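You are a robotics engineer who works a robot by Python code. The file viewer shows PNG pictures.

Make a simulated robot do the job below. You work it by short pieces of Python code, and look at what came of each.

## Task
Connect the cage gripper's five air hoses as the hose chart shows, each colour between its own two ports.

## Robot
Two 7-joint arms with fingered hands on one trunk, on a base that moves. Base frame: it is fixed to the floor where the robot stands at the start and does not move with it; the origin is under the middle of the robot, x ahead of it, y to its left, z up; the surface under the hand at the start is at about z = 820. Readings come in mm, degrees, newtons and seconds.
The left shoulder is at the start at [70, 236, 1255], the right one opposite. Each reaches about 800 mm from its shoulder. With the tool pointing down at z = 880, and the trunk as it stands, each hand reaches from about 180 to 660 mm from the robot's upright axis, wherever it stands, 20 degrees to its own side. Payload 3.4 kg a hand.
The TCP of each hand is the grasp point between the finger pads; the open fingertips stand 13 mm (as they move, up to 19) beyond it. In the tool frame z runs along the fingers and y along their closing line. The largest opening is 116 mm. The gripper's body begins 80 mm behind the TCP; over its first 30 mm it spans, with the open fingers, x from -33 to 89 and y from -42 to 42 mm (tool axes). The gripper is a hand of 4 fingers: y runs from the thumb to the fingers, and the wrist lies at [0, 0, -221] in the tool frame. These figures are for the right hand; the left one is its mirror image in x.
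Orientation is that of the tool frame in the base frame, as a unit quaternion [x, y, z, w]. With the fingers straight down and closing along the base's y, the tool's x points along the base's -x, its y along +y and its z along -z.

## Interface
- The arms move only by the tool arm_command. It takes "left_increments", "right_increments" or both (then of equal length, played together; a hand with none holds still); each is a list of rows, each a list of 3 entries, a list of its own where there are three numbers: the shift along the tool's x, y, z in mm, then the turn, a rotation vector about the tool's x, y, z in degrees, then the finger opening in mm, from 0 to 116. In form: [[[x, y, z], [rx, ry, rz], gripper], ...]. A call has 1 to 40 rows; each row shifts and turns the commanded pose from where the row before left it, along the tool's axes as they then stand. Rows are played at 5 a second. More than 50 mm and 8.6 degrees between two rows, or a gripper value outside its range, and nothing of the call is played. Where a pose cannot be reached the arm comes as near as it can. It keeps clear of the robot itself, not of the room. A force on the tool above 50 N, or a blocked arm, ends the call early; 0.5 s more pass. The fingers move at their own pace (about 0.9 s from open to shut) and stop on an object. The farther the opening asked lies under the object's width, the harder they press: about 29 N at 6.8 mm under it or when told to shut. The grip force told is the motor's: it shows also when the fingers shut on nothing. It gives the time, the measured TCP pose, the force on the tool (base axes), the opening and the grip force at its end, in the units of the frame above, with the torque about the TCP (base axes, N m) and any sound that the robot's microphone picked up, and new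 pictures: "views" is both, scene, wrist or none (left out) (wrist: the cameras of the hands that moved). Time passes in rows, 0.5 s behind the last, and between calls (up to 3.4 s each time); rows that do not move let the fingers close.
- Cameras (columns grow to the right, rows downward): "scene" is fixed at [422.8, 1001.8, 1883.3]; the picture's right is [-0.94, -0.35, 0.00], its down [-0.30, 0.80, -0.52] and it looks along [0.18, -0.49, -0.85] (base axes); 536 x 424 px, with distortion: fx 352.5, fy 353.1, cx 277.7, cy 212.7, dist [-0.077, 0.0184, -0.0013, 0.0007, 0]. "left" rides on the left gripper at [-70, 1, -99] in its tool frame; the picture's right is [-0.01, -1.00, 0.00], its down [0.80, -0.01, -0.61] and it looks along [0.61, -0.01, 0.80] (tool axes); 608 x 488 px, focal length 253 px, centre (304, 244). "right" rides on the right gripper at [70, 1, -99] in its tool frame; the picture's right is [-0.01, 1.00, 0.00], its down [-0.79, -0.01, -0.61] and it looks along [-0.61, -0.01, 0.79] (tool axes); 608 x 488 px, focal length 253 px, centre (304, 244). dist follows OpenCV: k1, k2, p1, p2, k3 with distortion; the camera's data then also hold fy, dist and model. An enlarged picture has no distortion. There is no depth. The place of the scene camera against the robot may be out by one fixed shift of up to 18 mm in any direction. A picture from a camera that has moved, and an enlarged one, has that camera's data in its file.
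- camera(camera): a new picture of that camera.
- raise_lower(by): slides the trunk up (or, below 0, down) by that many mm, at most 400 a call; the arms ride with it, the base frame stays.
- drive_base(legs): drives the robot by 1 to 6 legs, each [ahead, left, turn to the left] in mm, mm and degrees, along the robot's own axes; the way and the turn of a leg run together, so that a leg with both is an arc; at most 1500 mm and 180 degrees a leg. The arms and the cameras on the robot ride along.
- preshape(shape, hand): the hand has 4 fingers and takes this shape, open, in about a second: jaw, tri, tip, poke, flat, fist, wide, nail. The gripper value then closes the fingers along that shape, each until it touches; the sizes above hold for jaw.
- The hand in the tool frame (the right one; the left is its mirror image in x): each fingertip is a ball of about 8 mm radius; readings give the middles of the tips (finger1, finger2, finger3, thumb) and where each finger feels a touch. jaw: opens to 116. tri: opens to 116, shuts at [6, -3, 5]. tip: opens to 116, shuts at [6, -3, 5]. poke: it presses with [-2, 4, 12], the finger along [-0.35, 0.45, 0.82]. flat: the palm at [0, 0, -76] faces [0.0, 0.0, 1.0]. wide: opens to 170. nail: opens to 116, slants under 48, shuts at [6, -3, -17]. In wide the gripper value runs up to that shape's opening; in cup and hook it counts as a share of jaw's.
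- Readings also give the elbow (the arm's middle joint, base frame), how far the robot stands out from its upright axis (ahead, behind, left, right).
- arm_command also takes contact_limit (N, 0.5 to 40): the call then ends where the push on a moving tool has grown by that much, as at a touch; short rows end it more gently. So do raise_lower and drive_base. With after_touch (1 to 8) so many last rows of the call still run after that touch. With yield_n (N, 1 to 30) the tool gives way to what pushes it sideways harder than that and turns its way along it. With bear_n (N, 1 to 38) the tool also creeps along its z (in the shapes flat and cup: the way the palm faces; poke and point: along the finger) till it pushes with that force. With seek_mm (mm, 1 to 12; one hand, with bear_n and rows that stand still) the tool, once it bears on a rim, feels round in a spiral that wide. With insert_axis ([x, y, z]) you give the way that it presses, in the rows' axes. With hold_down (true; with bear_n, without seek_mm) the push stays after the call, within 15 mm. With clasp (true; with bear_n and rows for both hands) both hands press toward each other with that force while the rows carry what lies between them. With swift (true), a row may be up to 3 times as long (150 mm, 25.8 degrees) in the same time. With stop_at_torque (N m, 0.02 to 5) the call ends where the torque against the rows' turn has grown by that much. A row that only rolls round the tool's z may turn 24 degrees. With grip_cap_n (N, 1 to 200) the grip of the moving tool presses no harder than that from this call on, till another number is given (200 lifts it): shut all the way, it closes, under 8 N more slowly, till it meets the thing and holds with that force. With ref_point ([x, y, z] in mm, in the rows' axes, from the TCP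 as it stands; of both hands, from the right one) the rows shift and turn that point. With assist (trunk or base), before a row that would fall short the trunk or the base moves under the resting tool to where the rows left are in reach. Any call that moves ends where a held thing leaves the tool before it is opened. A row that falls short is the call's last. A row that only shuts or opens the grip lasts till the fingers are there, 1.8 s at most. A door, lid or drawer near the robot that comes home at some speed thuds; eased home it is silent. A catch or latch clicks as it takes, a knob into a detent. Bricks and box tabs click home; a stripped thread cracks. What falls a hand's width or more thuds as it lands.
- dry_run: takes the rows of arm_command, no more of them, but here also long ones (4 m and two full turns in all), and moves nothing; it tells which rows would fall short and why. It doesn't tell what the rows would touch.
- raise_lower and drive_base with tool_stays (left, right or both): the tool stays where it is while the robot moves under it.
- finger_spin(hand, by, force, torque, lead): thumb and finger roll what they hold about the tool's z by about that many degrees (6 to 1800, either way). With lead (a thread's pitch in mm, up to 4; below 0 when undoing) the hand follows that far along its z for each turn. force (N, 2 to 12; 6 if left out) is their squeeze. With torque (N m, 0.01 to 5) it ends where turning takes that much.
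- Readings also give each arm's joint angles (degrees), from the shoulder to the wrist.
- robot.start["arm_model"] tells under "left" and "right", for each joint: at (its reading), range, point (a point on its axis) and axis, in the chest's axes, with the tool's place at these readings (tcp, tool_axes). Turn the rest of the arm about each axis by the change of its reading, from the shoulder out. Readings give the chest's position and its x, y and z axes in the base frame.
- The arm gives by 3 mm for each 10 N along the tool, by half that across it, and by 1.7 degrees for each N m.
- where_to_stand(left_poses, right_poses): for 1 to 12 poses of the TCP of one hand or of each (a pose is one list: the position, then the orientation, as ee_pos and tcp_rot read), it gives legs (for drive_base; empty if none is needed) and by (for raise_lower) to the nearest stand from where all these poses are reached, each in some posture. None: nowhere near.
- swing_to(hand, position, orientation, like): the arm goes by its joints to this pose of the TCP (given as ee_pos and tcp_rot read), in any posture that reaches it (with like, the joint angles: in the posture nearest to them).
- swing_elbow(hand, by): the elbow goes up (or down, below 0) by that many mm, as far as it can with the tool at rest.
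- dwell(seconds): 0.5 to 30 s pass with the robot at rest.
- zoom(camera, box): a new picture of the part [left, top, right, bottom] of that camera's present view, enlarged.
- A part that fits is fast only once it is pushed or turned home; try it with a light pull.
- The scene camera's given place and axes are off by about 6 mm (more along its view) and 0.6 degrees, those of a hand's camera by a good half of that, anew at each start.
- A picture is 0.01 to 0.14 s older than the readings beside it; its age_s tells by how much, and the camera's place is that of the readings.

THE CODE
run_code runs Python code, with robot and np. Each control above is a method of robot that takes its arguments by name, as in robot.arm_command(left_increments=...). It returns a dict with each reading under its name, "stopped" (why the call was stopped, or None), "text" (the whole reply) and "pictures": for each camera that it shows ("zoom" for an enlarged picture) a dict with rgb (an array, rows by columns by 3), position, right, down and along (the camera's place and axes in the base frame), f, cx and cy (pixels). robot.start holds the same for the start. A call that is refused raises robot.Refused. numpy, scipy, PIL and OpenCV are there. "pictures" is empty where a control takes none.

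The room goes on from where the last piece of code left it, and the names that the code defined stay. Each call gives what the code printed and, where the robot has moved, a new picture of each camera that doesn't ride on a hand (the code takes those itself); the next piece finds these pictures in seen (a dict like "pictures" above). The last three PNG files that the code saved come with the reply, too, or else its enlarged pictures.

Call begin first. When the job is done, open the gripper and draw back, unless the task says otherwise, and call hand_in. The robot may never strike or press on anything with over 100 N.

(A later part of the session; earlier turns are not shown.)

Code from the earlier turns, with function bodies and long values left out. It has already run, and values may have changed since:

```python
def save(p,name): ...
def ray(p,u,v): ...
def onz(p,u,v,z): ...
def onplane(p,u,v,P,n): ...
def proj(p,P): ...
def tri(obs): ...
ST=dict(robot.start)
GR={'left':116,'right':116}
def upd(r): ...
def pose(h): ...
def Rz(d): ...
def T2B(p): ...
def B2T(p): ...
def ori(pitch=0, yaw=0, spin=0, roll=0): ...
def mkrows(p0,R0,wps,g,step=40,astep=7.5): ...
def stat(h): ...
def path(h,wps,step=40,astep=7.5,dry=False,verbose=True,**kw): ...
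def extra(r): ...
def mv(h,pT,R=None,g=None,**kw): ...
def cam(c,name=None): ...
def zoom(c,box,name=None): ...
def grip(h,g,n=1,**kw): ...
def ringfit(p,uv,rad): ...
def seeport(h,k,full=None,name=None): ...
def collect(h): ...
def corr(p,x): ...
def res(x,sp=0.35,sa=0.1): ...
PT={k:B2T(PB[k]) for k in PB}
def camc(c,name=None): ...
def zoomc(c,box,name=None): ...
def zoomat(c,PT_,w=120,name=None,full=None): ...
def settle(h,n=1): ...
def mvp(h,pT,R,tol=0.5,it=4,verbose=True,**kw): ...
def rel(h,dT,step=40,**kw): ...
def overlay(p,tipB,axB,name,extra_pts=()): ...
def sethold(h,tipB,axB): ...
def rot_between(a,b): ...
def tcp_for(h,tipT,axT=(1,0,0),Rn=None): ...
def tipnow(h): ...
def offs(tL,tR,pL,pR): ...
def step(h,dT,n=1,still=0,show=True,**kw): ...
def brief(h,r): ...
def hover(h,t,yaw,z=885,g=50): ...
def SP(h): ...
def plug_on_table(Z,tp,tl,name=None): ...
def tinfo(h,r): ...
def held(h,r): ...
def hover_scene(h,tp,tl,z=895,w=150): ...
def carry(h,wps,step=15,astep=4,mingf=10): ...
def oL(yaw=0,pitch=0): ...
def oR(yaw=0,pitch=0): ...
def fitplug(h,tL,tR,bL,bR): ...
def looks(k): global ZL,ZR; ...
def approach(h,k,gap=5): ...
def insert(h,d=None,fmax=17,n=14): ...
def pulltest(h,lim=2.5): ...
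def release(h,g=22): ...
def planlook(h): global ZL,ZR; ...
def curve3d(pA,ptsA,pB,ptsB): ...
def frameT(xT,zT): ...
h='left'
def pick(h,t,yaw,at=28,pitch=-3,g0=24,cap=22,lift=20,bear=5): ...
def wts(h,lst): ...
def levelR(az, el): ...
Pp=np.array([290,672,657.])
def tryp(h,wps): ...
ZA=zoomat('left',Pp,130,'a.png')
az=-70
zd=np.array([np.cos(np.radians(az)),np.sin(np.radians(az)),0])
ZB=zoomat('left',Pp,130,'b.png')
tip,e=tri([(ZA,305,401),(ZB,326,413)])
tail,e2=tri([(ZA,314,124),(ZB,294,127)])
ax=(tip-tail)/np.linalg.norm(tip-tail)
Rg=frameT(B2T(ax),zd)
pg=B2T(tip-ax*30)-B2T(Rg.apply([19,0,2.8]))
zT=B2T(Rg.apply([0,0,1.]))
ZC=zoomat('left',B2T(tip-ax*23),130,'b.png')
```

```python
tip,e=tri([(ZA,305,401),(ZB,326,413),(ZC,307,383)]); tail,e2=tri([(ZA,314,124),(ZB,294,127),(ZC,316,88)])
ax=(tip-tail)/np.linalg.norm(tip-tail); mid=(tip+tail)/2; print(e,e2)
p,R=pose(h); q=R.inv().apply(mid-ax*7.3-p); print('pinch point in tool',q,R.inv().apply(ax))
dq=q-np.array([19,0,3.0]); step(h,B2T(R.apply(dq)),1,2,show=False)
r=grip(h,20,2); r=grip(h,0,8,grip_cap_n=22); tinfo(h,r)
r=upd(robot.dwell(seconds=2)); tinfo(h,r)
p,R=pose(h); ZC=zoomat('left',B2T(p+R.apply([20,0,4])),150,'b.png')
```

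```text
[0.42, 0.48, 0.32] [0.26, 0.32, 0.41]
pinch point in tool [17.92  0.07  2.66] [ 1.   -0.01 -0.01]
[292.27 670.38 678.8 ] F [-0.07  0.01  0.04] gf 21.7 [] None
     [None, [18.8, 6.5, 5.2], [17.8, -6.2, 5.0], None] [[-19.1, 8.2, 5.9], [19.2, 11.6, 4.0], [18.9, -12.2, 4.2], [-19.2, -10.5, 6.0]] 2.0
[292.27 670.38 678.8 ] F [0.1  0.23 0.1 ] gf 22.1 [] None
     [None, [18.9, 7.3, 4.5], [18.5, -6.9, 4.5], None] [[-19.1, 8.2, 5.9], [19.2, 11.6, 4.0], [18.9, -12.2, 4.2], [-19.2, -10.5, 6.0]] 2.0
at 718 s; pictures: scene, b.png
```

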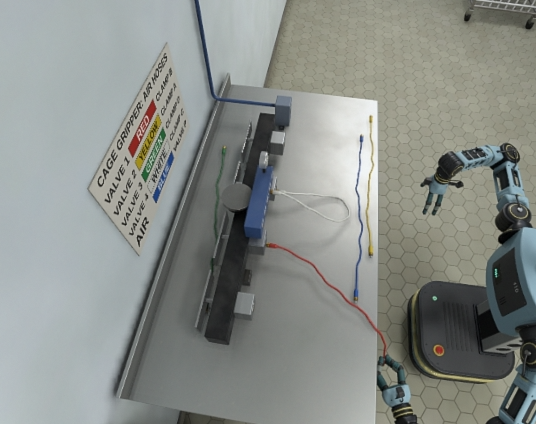

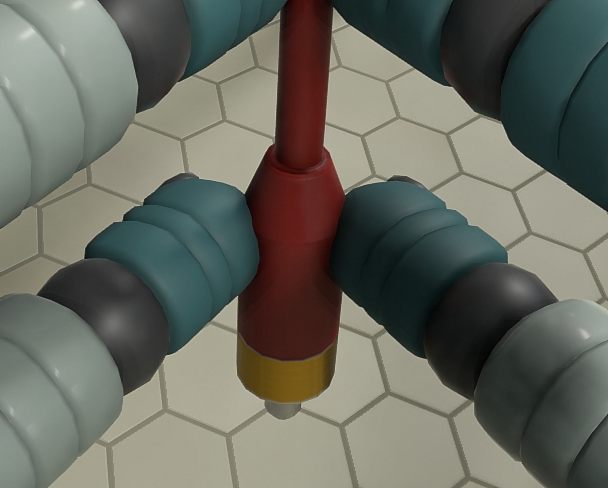

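```python
ok=carry(h,[([290,680,710],levelR(az,25)),([285,690,740],levelR(az,55)),([285,700,770],levelR(az,90))],step=15,astep=4)
if ok:
    r=upd(robot.raise_lower(by=170)); tinfo(h,r)
    r=upd(robot.raise_lower(by=260,tool_stays='left')); tinfo(h,r); stat('right'); print(r['trunk travel left (down, up)'],r['robot x, y, heading'])
FL=camc('left','a.png')
```

```text
[292.59 679.92 709.5 ] F [-0.17  0.14 -0.3 ] gf 22.0 [] None
     [None, [18.9, 7.2, 4.6], [17.9, -6.4, 4.1], None] [[-19.1, 8.2, 5.9], [19.2, 11.6, 4.0], [18.9, -12.2, 4.2], [-19.2, -10.5, 6.0]] 2.0
[283.93 689.06 741.7 ] F [ 0.43 -1.32 -0.2 ] gf 22.0 [] None
     [None, [19.1, 7.1, 5.3], [18.2, -6.9, 5.1], None] [[-19.1, 8.2, 5.9], [18.4, 11.0, 4.7], [18.9, -12.2, 4.2], [-19.2, -10.5, 6.0]] 2.0
[284.95 699.48 769.3 ] F [-0.2   0.04  0.  ] gf 21.8 [] None
     [None, [18.9, 5.5, 4.9], [19.1, -6.6, 5.3], None] [[-19.1, 8.2, 5.9], [18.4, 11.0, 4.7], [18.1, -11.2, 3.8], [-19.2, -10.5, 6.0]] 2.0
[285.29 702.48 936.5 ] F [ 0.36  0.23 -0.2 ] gf 22.3 [] None
     [None, [19.2, 6.1, 5.3], [18.6, -6.9, 5.7], None] [[-19.1, 8.2, 5.9], [18.4, 11.0, 4.7], [18.1, -11.2, 3.8], [-19.2, -10.5, 6.0]] 2.1
[285.7  700.55 937.4 ] F [-0.25  0.26 -0.7 ] gf 7.1 [] None
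     [None, [18.6, 5.2, 5.1], [18.2, -6.8, 6.4], None] [[-19.1, 9.4, 6.0], [18.4, 11.0, 4.7], [18.1, -11.2, 3.8], [-19.4, -9.8, 4.4]] 2.1
right T [ 117.18   15.28 1128.6 ] gap 116.0 gf 0.1 F_T [ 0.47 -0.2  -0.4 ] tq [ 0.01 -0.01 -0.03] j [  81.   98.  -62.  130.  103. -104.  -56.] stop None t 731.9
[-763.0, 177.0] [-283.8, 334.5, 12.9]
at 732 s; pictures: scene, a.png
```

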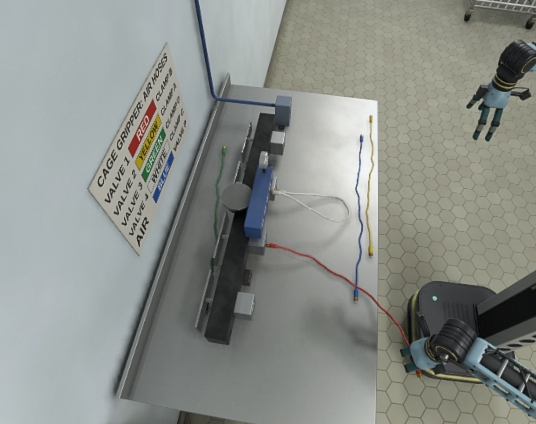

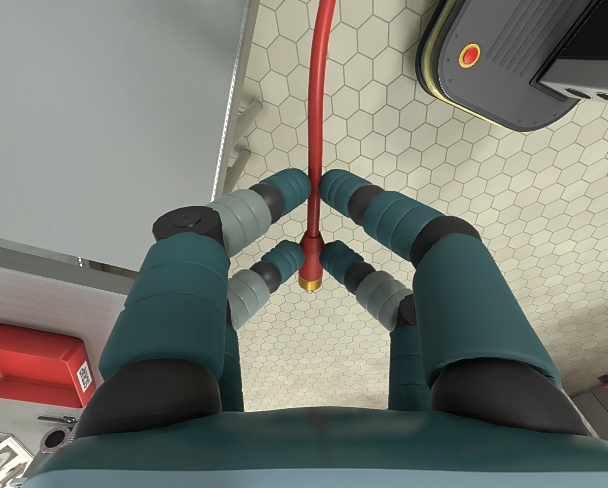

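```python
r=upd(robot.drive_base(legs=[[170,0,0]])); tinfo(h,r)
ok=held(h,r) and carry(h,[([440,670,930],oL(75,0))],mingf=3,step=20,astep=6)
if ok:
    r=upd(robot.drive_base(legs=[[180,-40,0]])); tinfo(h,r); print(r['robot x, y, heading'])
    ok=held(h,r) and carry(h,[([615,540,935],oL(35,0)),([640,450,955],oL(10,0)),([660,393,961],oL(0,0))],mingf=3,step=20,astep=6)
if ok:
    mv('right',[620,200,1003],oR(72,22),step=48,astep=8.5); 
    planlook('left'); print(ST['left_grasp_force'],ST.get('left_touch'))
```

```text
[453.65 703.21 936.8 ] F [-0.45  0.3   0.1 ] gf 4.8 [] None
     [None, [17.7, 6.9, 7.3], [18.5, -6.2, 7.1], None] [[-19.5, 10.3, 6.2], [19.6, 12.3, 4.9], [18.8, -11.9, 3.6], [-18.8, -8.8, 5.5]] 0.7
[439.14 670.64 931.2 ] F [-0.25  0.26 -0.1 ] gf 4.8 [] None
     [None, [17.8, 6.5, 6.1], [18.1, -6.2, 6.9], None] [[-19.5, 10.3, 6.2], [19.6, 12.3, 4.9], [18.8, -11.9, 3.6], [-18.8, -8.8, 5.5]] 0.7
[613.78 632.27 931.6 ] F [-0.29  0.57 -0.7 ] gf 4.6 [] None
     [None, [18.0, 7.1, 7.2], [18.6, -5.7, 6.6], None] [[-19.5, 10.3, 6.2], [19.6, 12.3, 4.9], [18.8, -11.9, 3.6], [-18.8, -8.8, 5.5]] 0.7
[60.9, 371.7, 12.7]
[616.13 539.99 936.7 ] F [-0.73  0.87  0.5 ] gf 5.2 [] None
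     [None, [17.6, 6.3, 7.0], [17.7, -6.5, 6.2], None] [[-19.5, 10.3, 6.2], [19.6, 12.3, 4.9], [18.8, -11.9, 3.6], [-18.8, -8.8, 5.5]] 0.6
[638.62 450.01 953.4 ] F [0.69 1.28 0.4 ] gf 5.0 [] None
     [None, [17.7, 6.5, 6.9], [17.5, -6.0, 7.0], None] [[-19.5, 10.3, 6.2], [19.6, 12.3, 4.9], [18.8, -11.9, 3.6], [-18.8, -8.8, 5.5]] 0.6
[660.55 393.39 959.6 ] F [-0.08 -0.39  0.  ] gf 5.1 [] None
     [None, [17.6, 6.3, 6.6], [18.2, -6.6, 6.4], None] [[-19.5, 10.3, 6.2], [19.6, 12.3, 4.9], [18.8, -11.9, 3.6], [-18.8, -8.8, 5.5]] 0.6
right T [ 618.21  200.38 1004.5 ] gap 116.0 gf 0.1 F_T [0.92 0.01 0.1 ] tq [-0.03 -0.    0.  ] j [  68.   56.  -73.  109.   86.  -73. -112.] stop None t 746.5
   err [-1.79  0.38  1.5 ] ang 0.33
   > left_touch: [-, [17.5, 5.5, 6.4], [18.3, -4.9, 6.7], -]
   > right joints allow a turn about the tool's z of: [280.0, -60.0]
5.1 [None, [17.5, 5.5, 6.4], [18.3, -4.9, 6.7], None]
at 747 s; pictures: scene, a.png, b.png
```

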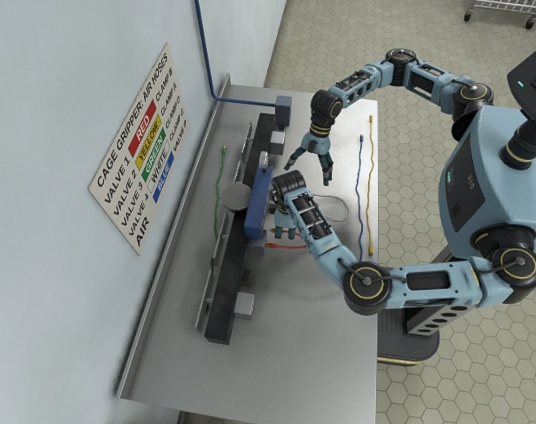

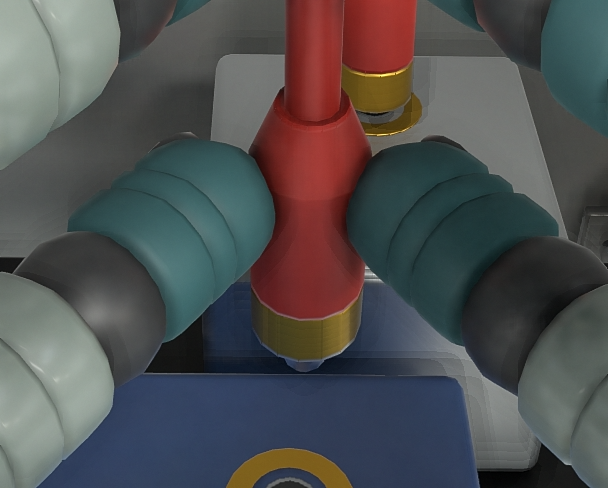

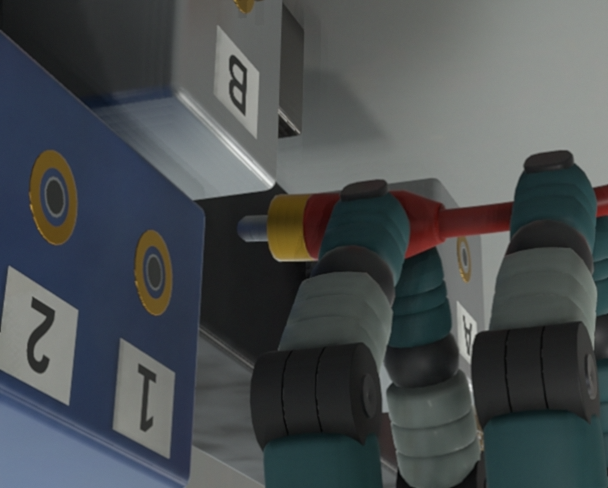

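```python
fitplug('left',(304,368),(237,229),(314,104),(443,222))
def approach(h,k,gap=5):
    pT,R=tcp_for(h,PT[k]+[-gap,0,0]); mv(h,pT,R,step=6,astep=3,verbose=False); r=settle(h,2); tinfo(h,r)
    print(tipnow(h)); looks(k)
approach('left','1')
```

```text
tip [711.68 393.53 947.75] [0.42, 0.42] tail [666.24 393.3  952.05] [0.62, 0.62] ax [ 1.    0.01 -0.09] len 45.65083706203764
hold (array([51.17, -0.23, 12.16]), array([ 1.  , -0.  ,  0.09]))
[673.55 392.01 962.  ] F [-0.39  0.3  -0.27] gf 5.1 [] None
     [None, [17.7, 7.0, 6.7], [18.0, -6.1, 6.3], None] [[-19.5, 10.3, 6.2], [19.6, 12.3, 4.9], [18.8, -11.9, 3.6], [-18.8, -8.8, 5.5]] 0.7
(array([725.62, 392.23, 954.52]), array([ 1.,  0., -0.]))
at 748 s; pictures: scene, a.png, b.png
```

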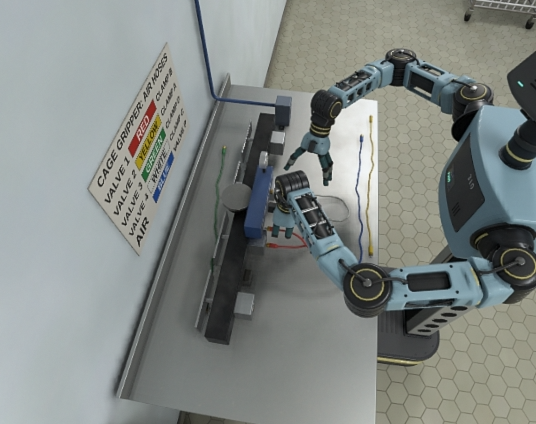

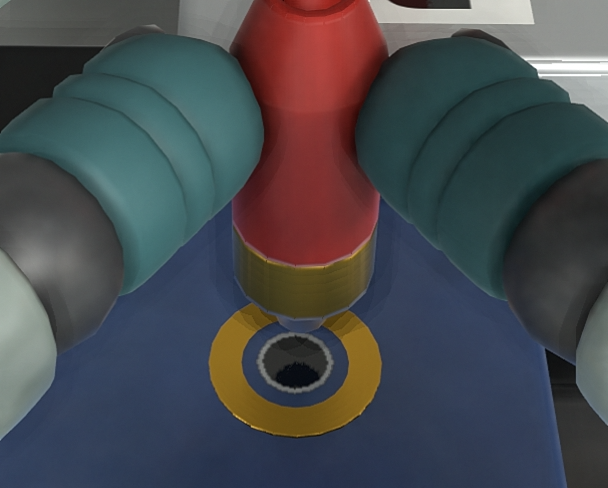

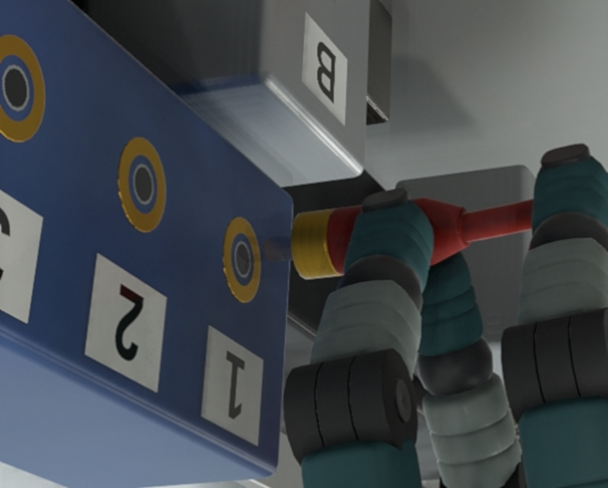

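```python
d=offs((301,328),(261,251),(295,363),(242,259))
ok=insert('left',d)
looks('1')
```

```text
tip [725.4  391.01 955.35] [1.04, 1.04] port [729.41 390.47 956.82] [1.0, 1.0] port-tip [ 4.01 -0.54  1.47]
[674.94 388.95 964.8 ] F [-0.52  0.07 -0.08] gf 4.9 [] None
[677.95 389.63 964.8 ] F [ 0.27  0.4  -0.19] gf 5.0 [] None
[678.36 390.57 965.2 ] F [-0.29 -0.11  0.11] gf 4.6 [] None
[679.83 390.76 964.5 ] F [-2.83 -0.08  0.2 ] gf 5.2 [] None
[682.54 390.99 964.4 ] F [-4.64  0.02  0.31] gf 5.0 [] None
[683.12 390.36 964.6 ] F [-6.49  0.5   0.73] gf 5.3 [] None
[684.37 388.55 964.5 ] F [-9.03  0.17  0.86] gf 5.5 [] None
[685.05 390.76 966.2 ] F [-11.67  -0.01   1.16] gf 5.2 [] None
[688.35 389.94 965.2 ] F [-9.66  0.09  0.95] gf 5.1 ['heard: snap'] None
SNAP after 16.069224710287358
at 757 s; pictures: scene, a.png, b.png
```

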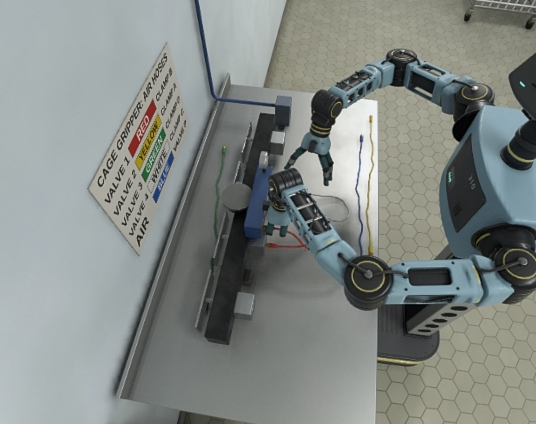

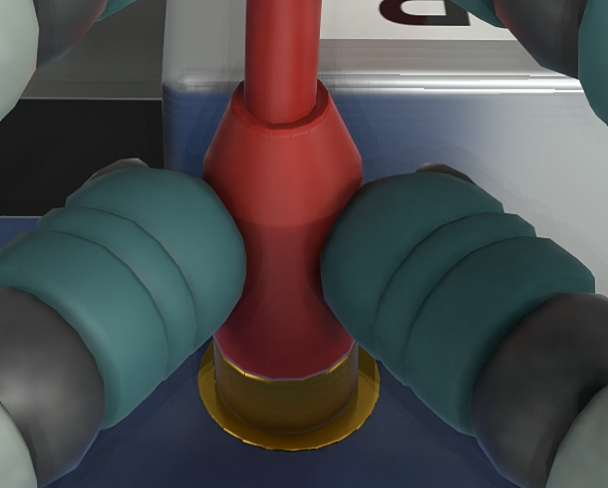

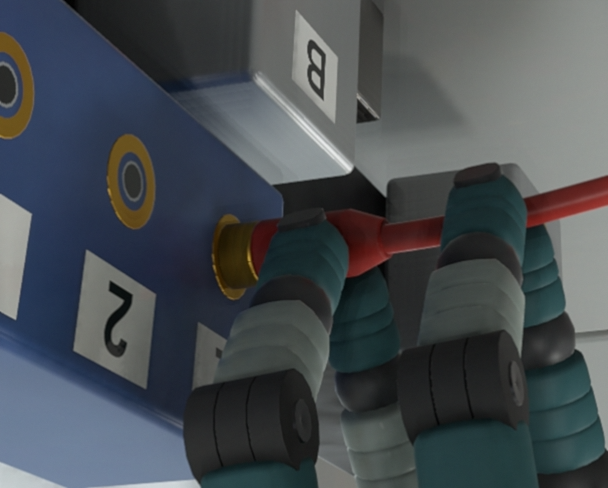

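```python
def finish(h):
    ok=False
    for i in range(12):
        r=step(h,[-1.0,0,0],1,2,show=False); f,s=brief(h,r)
        if f[0]>1.2 or s: ok=not s; break
    for i in range(8):
        r=step(h,[1.3,0,0],1,2,show=False); f,s=brief(h,r)
        if f[0]<-5: break
    r=step(h,[-2,0,0],1,1,show=False)
    print('pull held',ok); return ok
if finish('left'): release('left')
mv('left',[650,560,1000],oL(-60,15),g=116,verbose=False)
mv('left',[640,575,900],oL(-75,25),verbose=False); settle('left',2)
FL=camc('left','c.png')
ZL=zoomat('left',PT['B']+[-15,0,0],101,'a.png',FL)
ZL2=zoomat('left',PT['1']+[-15,0,0],101,'b.png',FL)
```

```text
[688.13 389.89 965.5 ] F [-8.45  0.79 -0.6 ] gf 5.2 [] None
[688.04 389.91 965.3 ] F [-6.71  0.46  0.44] gf 5.1 [] None
[687.13 390.92 966.  ] F [-3.35 -0.47  0.05] gf 5.3 [] None
[687.72 389.87 965.8 ] F [0.31 0.14 0.1 ] gf 4.7 [] None
[687.39 389.74 965.3 ] F [1.63 0.4  1.17] gf 4.4 [] None
[686.43 390.05 965.9 ] F [ 1.22 -0.11  1.01] gf 5.0 [] None
[686.74 390.08 966.4 ] F [-1.63  0.43  0.01] gf 5.3 [] None
[688.5 389.7 965.6] F [-4.65  0.44  1.07] gf 5.2 [] None
[688.84 389.84 965.7 ] F [-7.1   0.41  1.08] gf 5.1 [] None
pull held True
[688.66 389.47 965.3 ] F [-0.63  0.08  0.12] gf 0.0 [] None
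     None [[-19.2, 18.6, 4.7], [18.7, 19.2, 3.9], [19.9, -20.2, 2.9], [-19.1, -19.0, 4.8]] 23.3
[686.79 390.28 989.4 ] F [-1.31 -0.84  0.8 ] gf 0.1 [] None
[ 646.45  389.69 1029.8 ] F [ 0.08  0.39 -0.6 ] gf 0.2 [] None
at 774 s; pictures: scene, c.png, a.png, b.png
```

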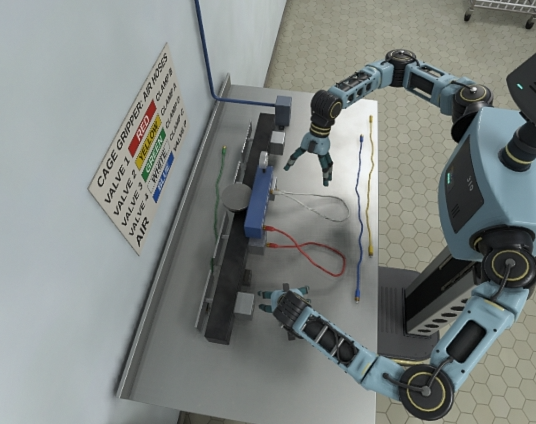

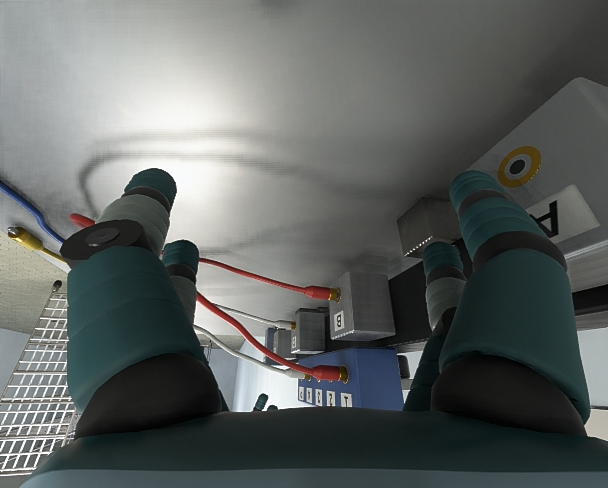

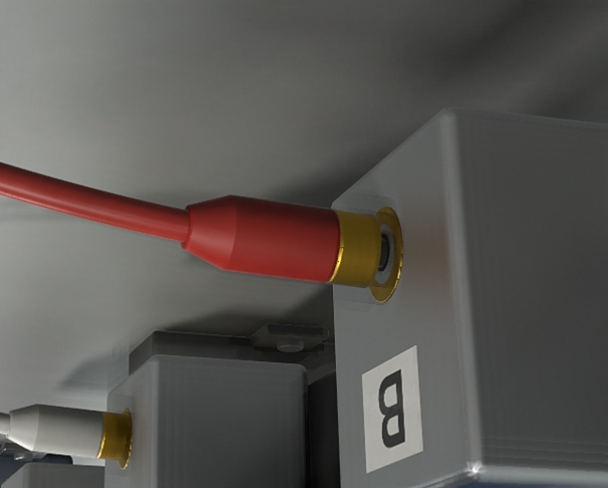

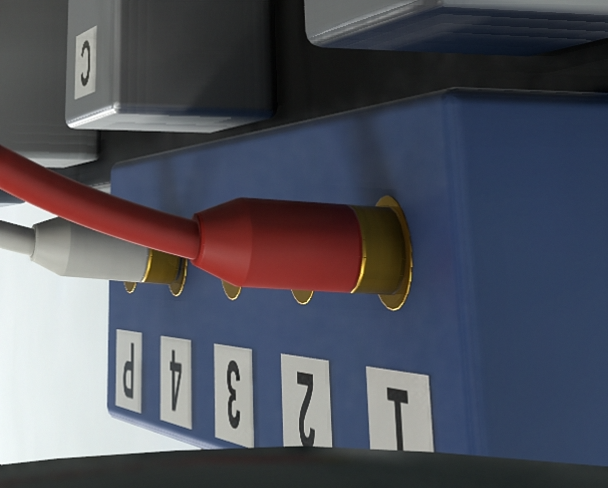

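```python
ZR=zoomat('right',PT['B']+[-15,0,0],101,'b.png')
Rs=frameT([1,0,0],[0,-np.sin(np.radians(62)),-np.cos(np.radians(62))]); zT=B2T(Rs.apply([0,0,1.]))
pg=np.array([696,408,874.5])-B2T(Rs.apply([19,0,3.5]))
w=[(T2B([640,580,990]),oL(-30,10)),(T2B(pg-zT*110+[-30,0,20]),Rs),(T2B(pg-zT*45),Rs)]
print(tryp(h,w+[(T2B(pg+[8,0,0]),Rs)]))
```

```text
every row is in reach
at 774 s; pictures: scene, b.png
```

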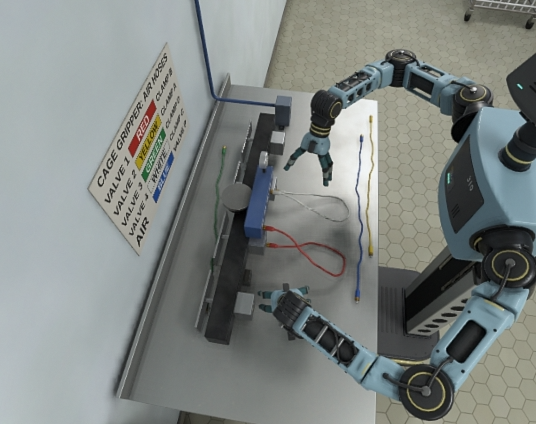

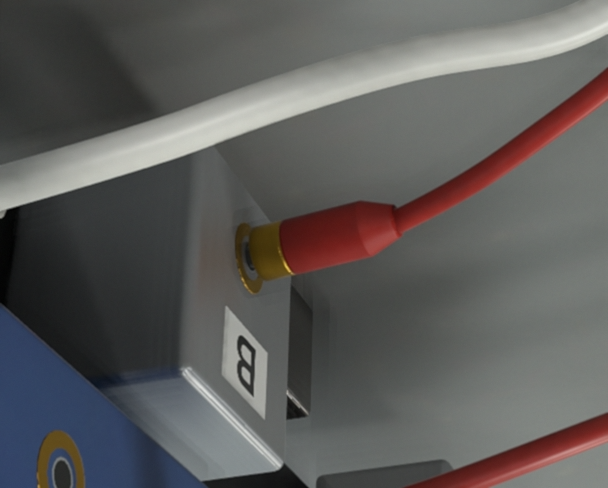

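```python
X,e=tri([(ZL,186,226),(ZR,399,220)]); print('tail',B2T(X),e)
GR[h]=26
path(h,w[:2],step=25,astep=6)
mv(h,pg-zT*45,Rs,step=12,contact_limit=5); settle(h,2)
FL=camc('left','a.png'); ZR=zoomat('right',PT['B']+[-25,20,25],200,'b.png')
```

```text
tail [681.2  406.45 873.3 ] [0.06, 0.06]
left T [649.85 507.63 947.2 ] gap 25.2 gf 0.0 F_T [0.67 0.26 0.1 ] tq [-0.02  0.    0.03] j [ 50.  49. -66.  72. 133. -66. -94.] stop None t 778.0
   err [ 2.85 -0.58 -0.59] ang 0.14
   > left joints allow a turn about the tool's z of: [80.0, -280.0]
left T [676.68 448.12 897.3 ] gap 25.2 gf 0.1 F_T [-0.58 -0.8   0.5 ] tq [-0.01  0.02 -0.03] j [ 50.  33. -66.  55. 130. -65. -99.] stop None t 781.8
   err [-0.32 -2.7   0.03] ang 0.14
   > left joints allow a turn about the tool's z of: [70.0, -280.0]
at 782 s; pictures: scene, a.png, b.png
```

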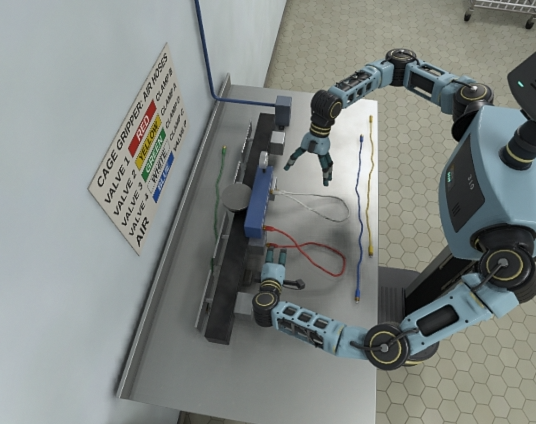

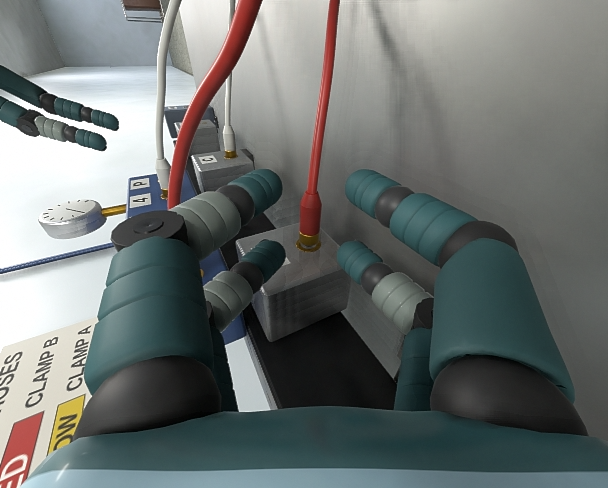

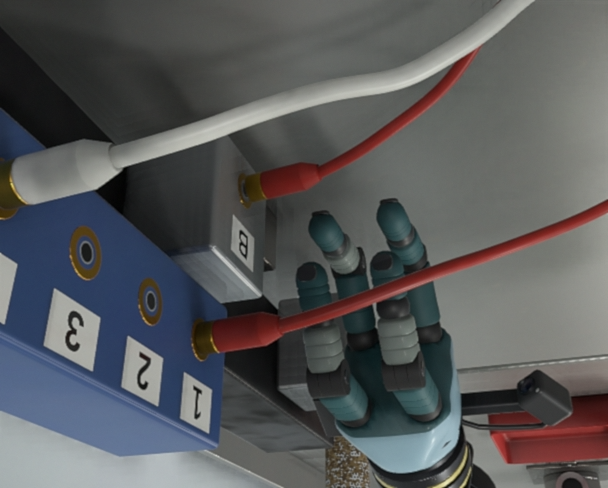

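```python
pg=np.array([696.5,406.8,874.2])-B2T(Rs.apply([19,0,3.5]))
r=mvp(h,pg,Rs,step=6,it=2,contact_limit=4)
if not r['stopped']:
    r=grip(h,0,8,grip_cap_n=22); tinfo(h,r)
    ok=insert(h,None,fmax=15,n=8)
ZL=zoomat('left',PT['B']+[-15,0,0],120,'a.png'); ZR=zoomat('right',PT['B']+[-25,10,15],150,'b.png')
```

```text
left T [677.72 408.92 875.4 ] gap 25.2 gf 0.0 F_T [-0.34 -0.13 -0.7 ] tq [-0.01  0.   -0.01] j [  50.   26.  -69.   50.  130.  -62. -100.] stop None t 785.9
   err [ 0.22 -0.97 -0.44] 0.25 iters 2
[677.85 408.58 875.5 ] F [ 0.51 -0.39  0.1 ] gf 21.9 [] None
     [None, [19.5, 7.9, 4.0], [18.7, -6.3, 4.0], None] [[-18.1, 6.9, 4.7], [18.7, 13.0, 3.6], [19.3, -11.4, 4.0], [-19.3, -4.0, 5.1]] 0.0
[678.2  409.22 874.6 ] F [-4.51 -0.68  0.19] gf 22.0 [] None
[678.47 409.06 874.6 ] F [-8.42 -0.14  0.39] gf 22.4 [] None
[678.68 409.12 875.4 ] F [-10.34  -0.1    0.82] gf 21.5 [] None
[680.31 409.07 875.5 ] F [-10.64  -0.24   0.57] gf 22.2 [] None
[680.53 409.13 875.2 ] F [-14.4   -0.03   2.5 ] gf 22.1 [] None
[680.91 409.45 875.4 ] F [-18.77   0.19   2.31] gf 22.3 [] None
at 794 s; pictures: scene, a.png, b.png
```

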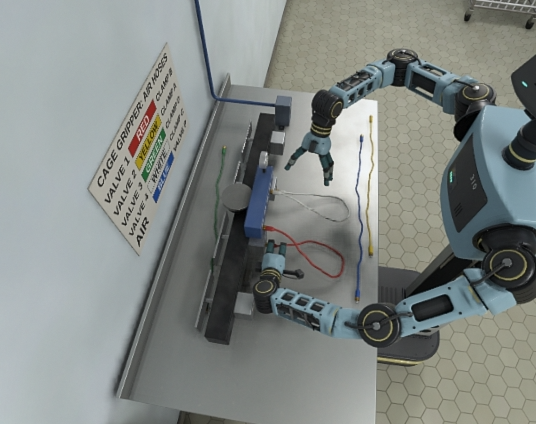

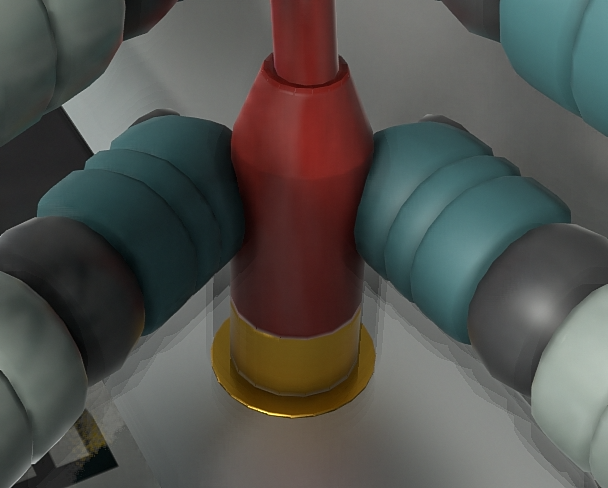

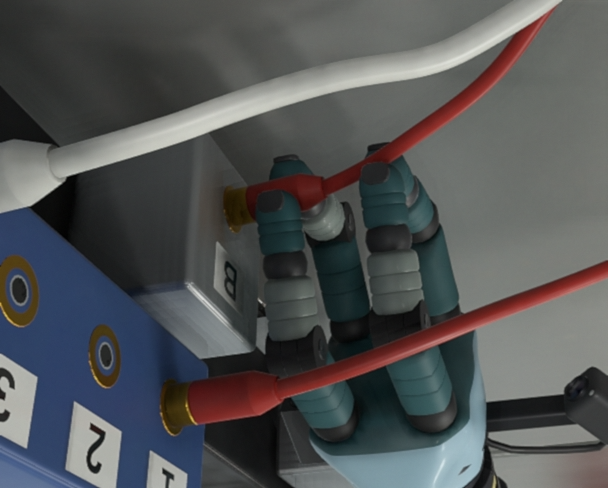

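```python
for i in range(14):
    r=step(h,[-1.3,0,0],1,2,show=False); f,s=brief(h,r)
    if f[0]>3: break
ZL=zoomat('left',PT['B']+[-15,0,0],120,'a.png')
for i in range(8):
    r=step(h,[1.5,0,0],1,2,show=False); f,s=brief(h,r)
    if f[0]<-12: break
r=step(h,[-5,0,0],2,2,show=False); brief(h,r)
r=grip(h,24,3); brief(h,r)
r=step(h,-zT*50+[-4,0,0],6,0,show=False); brief(h,r)
r=step(h,-zT*60+[-20,0,20],4,0,show=False); brief(h,r)
path(h,[(T2B([640,580,990]),oL(-30,10)),(T2B([640,575,900]),oL(-75,25),116)],step=30); settle(h,2)
ZL=zoomat('left',PT['B']+[-15,0,0],101,'b.png')
```

```text
[681.61 410.33 874.9 ] F [-18.21   0.09   1.61] gf 21.5 [] None
[681.53 410.45 875.  ] F [-16.14   0.54   1.75] gf 22.0 [] None
[681.31 410.39 875.1 ] F [-11.64  -0.17   0.78] gf 22.2 [] None
[681.1  410.33 875.2 ] F [-8.23 -0.    1.15] gf 21.9 [] None
[680.13 410.13 875.  ] F [-5.82  0.06 -0.11] gf 22.1 [] None
[679.94 410.18 875.  ] F [-3.29  0.16  0.15] gf 22.5 [] None
[679.68 409.93 875.2 ] F [ 0.37  0.47 -0.25] gf 22.5 [] None
[680.14 409.21 875.  ] F [3.94 0.7  0.37] gf 21.8 [] None
[680.26 409.29 874.9 ] F [ 2.62 -0.47  0.18] gf 21.7 [] None
[680.55 409.23 874.6 ] F [-1.09  0.26  0.87] gf 21.7 [] None
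[681.28 409.27 874.7 ] F [-5.19  1.47  0.61] gf 22.0 [] None
[681.51 409.43 874.7 ] F [-9.83  0.23  0.38] gf 21.8 [] None
[681.69 409.29 874.7 ] F [-11.96  -0.05   0.96] gf 21.8 [] None
[681.81 409.36 874.7 ] F [-14.32   0.38   1.15] gf 22.0 [] None
[681.3  409.37 874.8 ] F [-5.9   0.25  0.98] gf 21.9 [] None
[681.65 409.09 874.8 ] F [-1.08 -0.05  0.  ] gf 0.1 [] None
[677.83 454.83 897.3 ] F [ 1.08 -0.23  0.  ] gf 0.2 [] None
[657.56 506.38 946.5 ] F [-1.28  0.69  0.4 ] gf 0.0 [] None
left T [640.46 575.86 901.1 ] gap 115.9 gf 0.1 F_T [0.14 0.17 0.4 ] tq [-0.01 -0.01  0.01] j [  62.   58.  -81.   92.   94.  -58. -139.] stop None t 813.8
   err [0.46 0.86 1.1 ] ang 0.23
   > left joints allow a turn about the tool's z of: [30.0, -310.0]
at 814 s; pictures: scene, a.png, b.png
```

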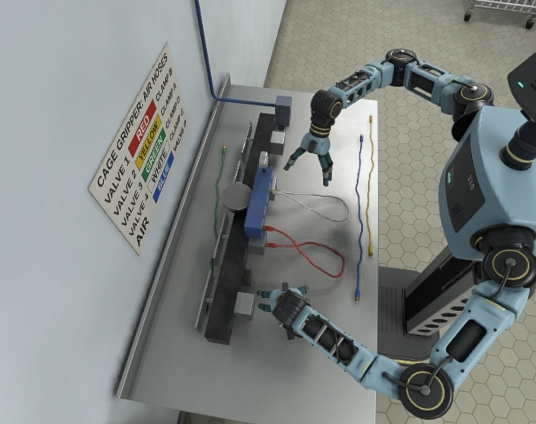

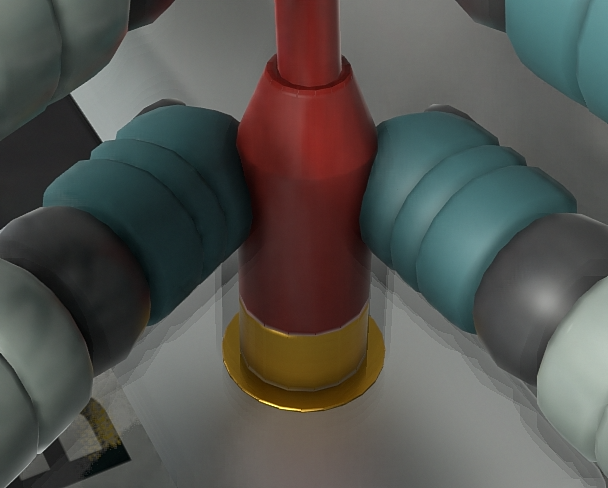

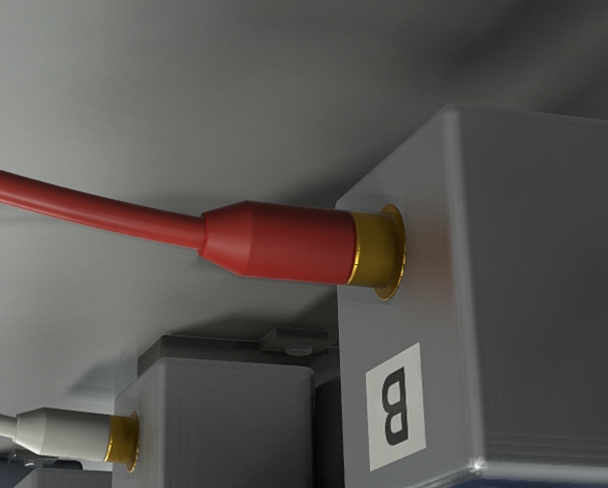

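```python
mv('right',[600,60,1050],oR(50,15),verbose=False)
mv(h,[600,560,1020],oL(-20,0),g=50,verbose=False)
mv(h,[470,420,1000],oL(70,0),g=50,verbose=False)
Z=hover_scene('left',(370,256),(370,246),z=895,w=170)
```

```text
[378.58 376.2  827.  ] 90.83194855389462
left T [378.26 338.92 894.8 ] gap 49.3 gf 0.1 F_T [0.22 0.57 0.4 ] tq [ 0.01 -0.01  0.02] j [ 62.  16. -99. 122.  59. -90. 108.] stop None t 824.1
   err [-0.87  0.71 -0.2 ] ang 0.2
   > left joints allow a turn about the tool's z of: [290.0, -90.0]
at 824 s; pictures: scene, a.png, b.png
```

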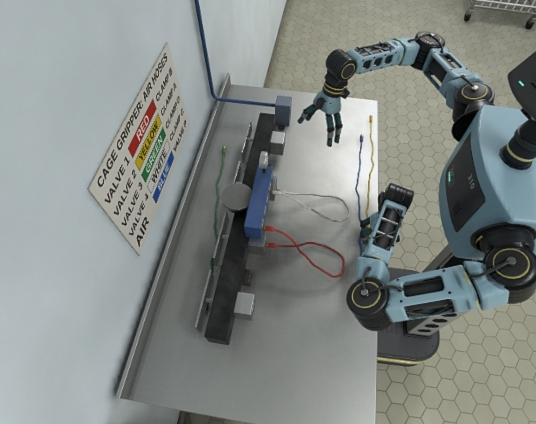

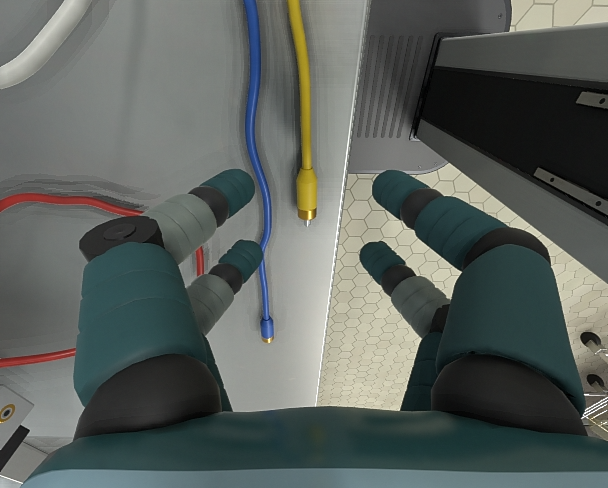

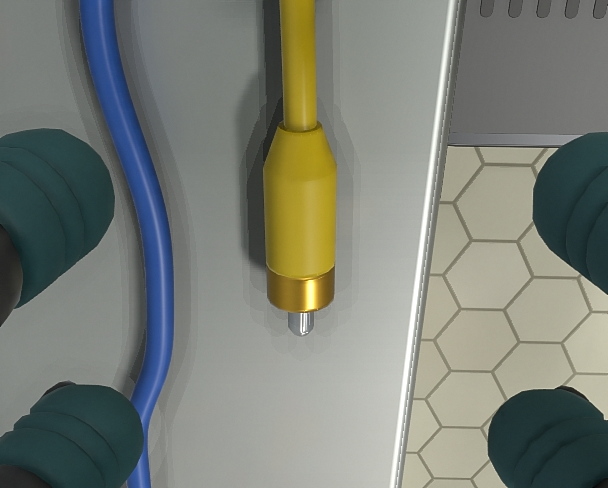

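```python
t,yaw=plug_on_table(Z,(301,332),(300,128))
ok=pick('left',t,yaw,at=31,pitch=-9,g0=21,lift=20)
if ok and ST['left_grasp_force']>15:
    ok=carry(h,[([400,450,885],oL(85,-9)),([450,570,900],oL(65,-9)),([540,625,900],oL(30,-9)),([645,616,886],oL(0,-9))],mingf=3,step=20,astep=5)
    if ok:
        mv('right',[622,400,1012],oR(72,18),step=48,astep=8.5)
        planlook('left'); print(ST['left_grasp_force'],ST.get('left_touch'))
```

```text
tip [379.45 377.96 827.4 ] len 44.327380193390866 yaw 91.9925044363034
left T [382.63 329.79 848.7 ] gap 20.6 gf 0.1 F_T [ 0.06  0.29 -0.2 ] tq [-0.01 -0.05  0.02] j [  58.   22. -103.  120.   49.  -77.  106.] stop None t 828.5
   err [1.51 0.02 0.28] 0.67 iters 3
[381.71 328.35 837.  ] F [ 0.07 -0.13  2.36] gf 0.0 [] None
     [None, [22.9, 20.7, 14.6], [23.0, -18.5, 12.3], None] [[-18.6, 18.5, 5.2], [18.2, 17.3, 4.1], [18.8, -18.2, 3.7], [-18.7, -17.7, 5.1]] 20.7
[381.98 328.19 836.8 ] F [0.27 0.11 4.38] gf 22.3 [] None
     [None, [18.8, 5.0, 5.2], [19.1, -8.7, 5.0], None] [[-18.7, 6.7, 5.0], [19.0, 9.9, 3.3], [19.3, -13.0, 4.0], [-18.7, -4.3, 3.7]] 1.0
[381.84 328.02 854.2 ] F [-0.32 -0.42 -0.31] gf 21.8 [] None
     [None, [18.6, 4.4, 5.3], [19.7, -6.9, 4.5], None] [[-18.7, 6.7, 5.0], [19.0, 9.9, 3.3], [19.3, -13.0, 4.0], [-18.7, -4.3, 3.7]] 1.0
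[401.2  450.18 883.4 ] F [-0.5   0.52 -0.2 ] gf 21.8 [] None
     [None, [19.7, 5.3, 6.6], [18.1, -7.9, 6.0], None] [[-18.7, 6.7, 5.0], [19.0, 9.9, 3.3], [19.3, -13.0, 4.0], [-18.7, -4.3, 3.7]] 0.9
[451.35 569.99 902.5 ] F [-1.29  0.18 -0.1 ] gf 21.7 [] None
     [None, [19.1, 5.4, 5.8], [19.3, -7.8, 6.5], None] [[-18.7, 6.7, 5.0], [19.1, 8.9, 4.4], [18.6, -12.1, 3.7], [-18.7, -4.3, 3.7]] 0.8
[538.66 625.08 898.9 ] F [-0.51  0.01 -0.1 ] gf 10.8 [] None
     [None, [18.5, 4.5, 7.4], [19.7, -8.0, 7.0], None] [[-18.7, 6.7, 5.0], [18.6, 10.0, 4.1], [18.5, -12.6, 4.5], [-18.7, -4.3, 3.7]] 0.5
[646.48 616.51 887.1 ] F [-0.48  0.62 -0.4 ] gf 11.1 [] None
     [None, [19.9, 4.7, 6.9], [18.5, -7.0, 6.9], None] [[-18.7, 6.7, 5.0], [19.2, 9.3, 4.3], [19.3, -12.1, 3.2], [-18.7, -4.3, 3.7]] 0.5
right T [ 619.9   401.26 1011.8 ] gap 116.0 gf 0.1 F_T [-0.69  1.07  0.7 ] tq [-0.01 -0.01 -0.01] j [ 74.  18. -78.  91.  75. -80. -91.] stop None t 845.6
   err [-2.1   1.26 -0.2 ] ang 0.37
   > right joints allow a turn about the tool's z of: [290.0, -80.0]
13.9 [None, [19.9, 4.7, 6.9], [18.5, -7.0, 6.9], None]
at 846 s; pictures: scene, a.png, b.png
```

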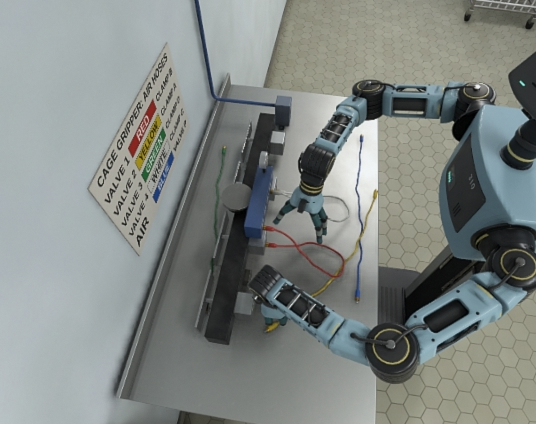

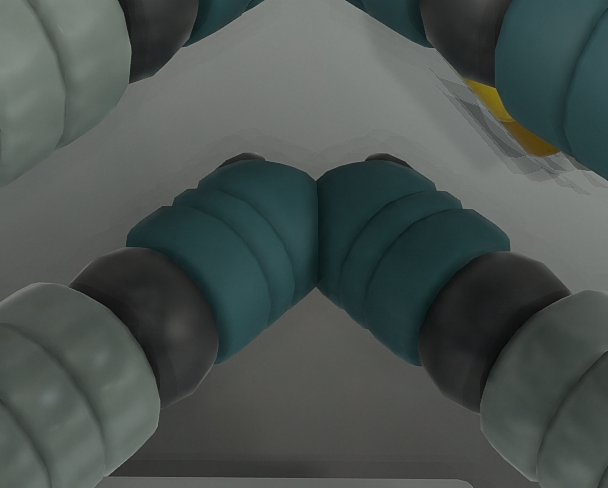

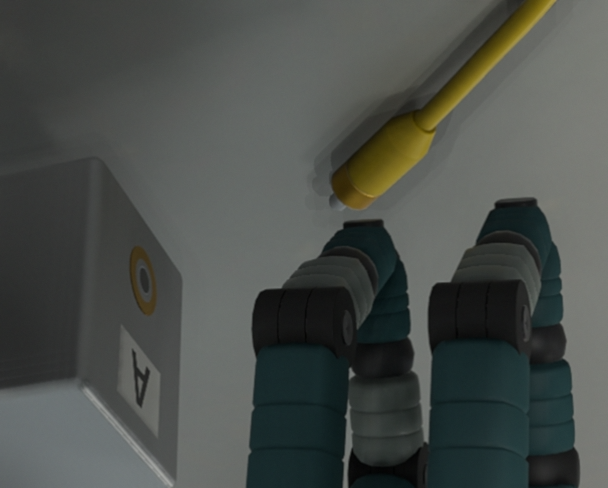

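```python
t,yaw=plug_on_table(ZR,(331,205),(424,121))
step(h,[-20,0,25],2,0,show=False)
p,R=hover(h,t,yaw,z=905); mv(h,p+[-15,-10,0],R,g=50,verbose=False); settle(h,3)
FL=camc('left','a.png'); a=np.array([np.cos(np.radians(yaw)),np.sin(np.radians(yaw)),0])
Z=zoomat(h,t-23*a,170,'b.png',FL)
```

```text
tip [684.03 666.08 827.4 ] len 45.772419023887196 yaw 40.85155631532693
at 850 s; pictures: scene, a.png, b.png
```

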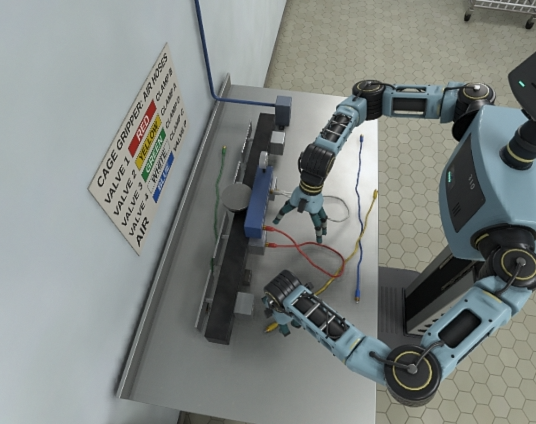

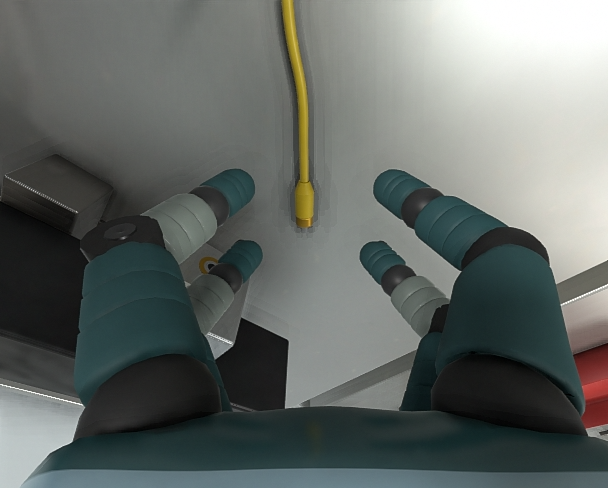

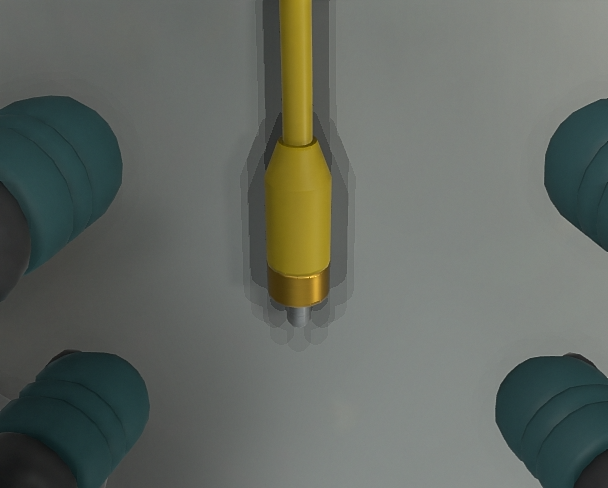

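```python
t,yaw=plug_on_table(Z,(299,323),(297,143))
ok=pick('left',t,yaw,at=28,pitch=-1.5,g0=24,lift=20)
if ok and ST['left_grasp_force']>15:
    ok=carry(h,[([650,625,875],oL(22,0)),([655,616,882],oL(3,0))],mingf=3,step=15,astep=5)
    settle(h,1)
    planlook('left'); print(ST['left_grasp_force'],ST.get('left_touch'))
```

```text
tip [683.09 663.54 827.4 ] len 44.037762930775536 yaw 41.83410906264183
left T [647.91 632.57 845.9 ] gap 24.7 gf 0.1 F_T [-0.78 -0.75  0.8 ] tq [ 0.01 -0.    0.01] j [ 72.  46. -98.  77.  83. -68. -16.] stop None t 855.3
   err [-0.98 -0.36 -0.1 ] 0.49 iters 3
[649.27 633.19 833.8 ] F [-0.75  0.22  3.38] gf 0.0 [] None
     [None, [22.6, 22.3, 13.2], [22.0, -22.0, 14.2], None] [[-19.1, 19.0, 3.9], [19.0, 19.2, 4.3], [18.7, -19.2, 3.3], [-19.6, -19.4, 4.2]] 24.6
[649.3  632.37 834.1 ] F [0.43 0.3  4.13] gf 22.1 [] None
     [None, [19.4, 5.4, 4.9], [18.9, -8.7, 4.7], None] [[-18.7, 5.0, 5.6], [19.4, 9.3, 4.2], [18.8, -14.2, 4.6], [-19.2, -7.9, 5.2]] 0.0
[648.09 632.94 853.  ] F [-0.66  0.29  0.04] gf 21.8 [] None
     [None, [18.9, 5.1, 5.0], [18.4, -9.5, 5.2], None] [[-18.7, 5.0, 5.6], [19.4, 9.3, 4.2], [18.8, -14.2, 4.6], [-19.2, -7.9, 5.2]] 0.0
[651.08 623.59 875.1 ] F [-0.11 -0.49  0.3 ] gf 22.0 [] None
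     [None, [19.3, 4.7, 4.9], [18.6, -9.2, 4.4], None] [[-18.7, 5.0, 5.6], [19.4, 9.3, 4.2], [18.8, -14.2, 4.6], [-19.2, -7.9, 5.2]] 0.0
[654.91 616.22 881.  ] F [-0.99  0.62 -0.8 ] gf 21.8 [] None
     [None, [19.0, 5.1, 6.3], [19.1, -8.8, 5.0], None] [[-18.7, 5.0, 5.6], [19.4, 9.3, 4.2], [18.8, -14.2, 4.6], [-19.2, -7.9, 5.2]] 0.0
21.7 [None, [18.6, 5.1, 4.8], [19.4, -9.5, 5.0], None]
at 866 s; pictures: scene, a.png, b.png
```

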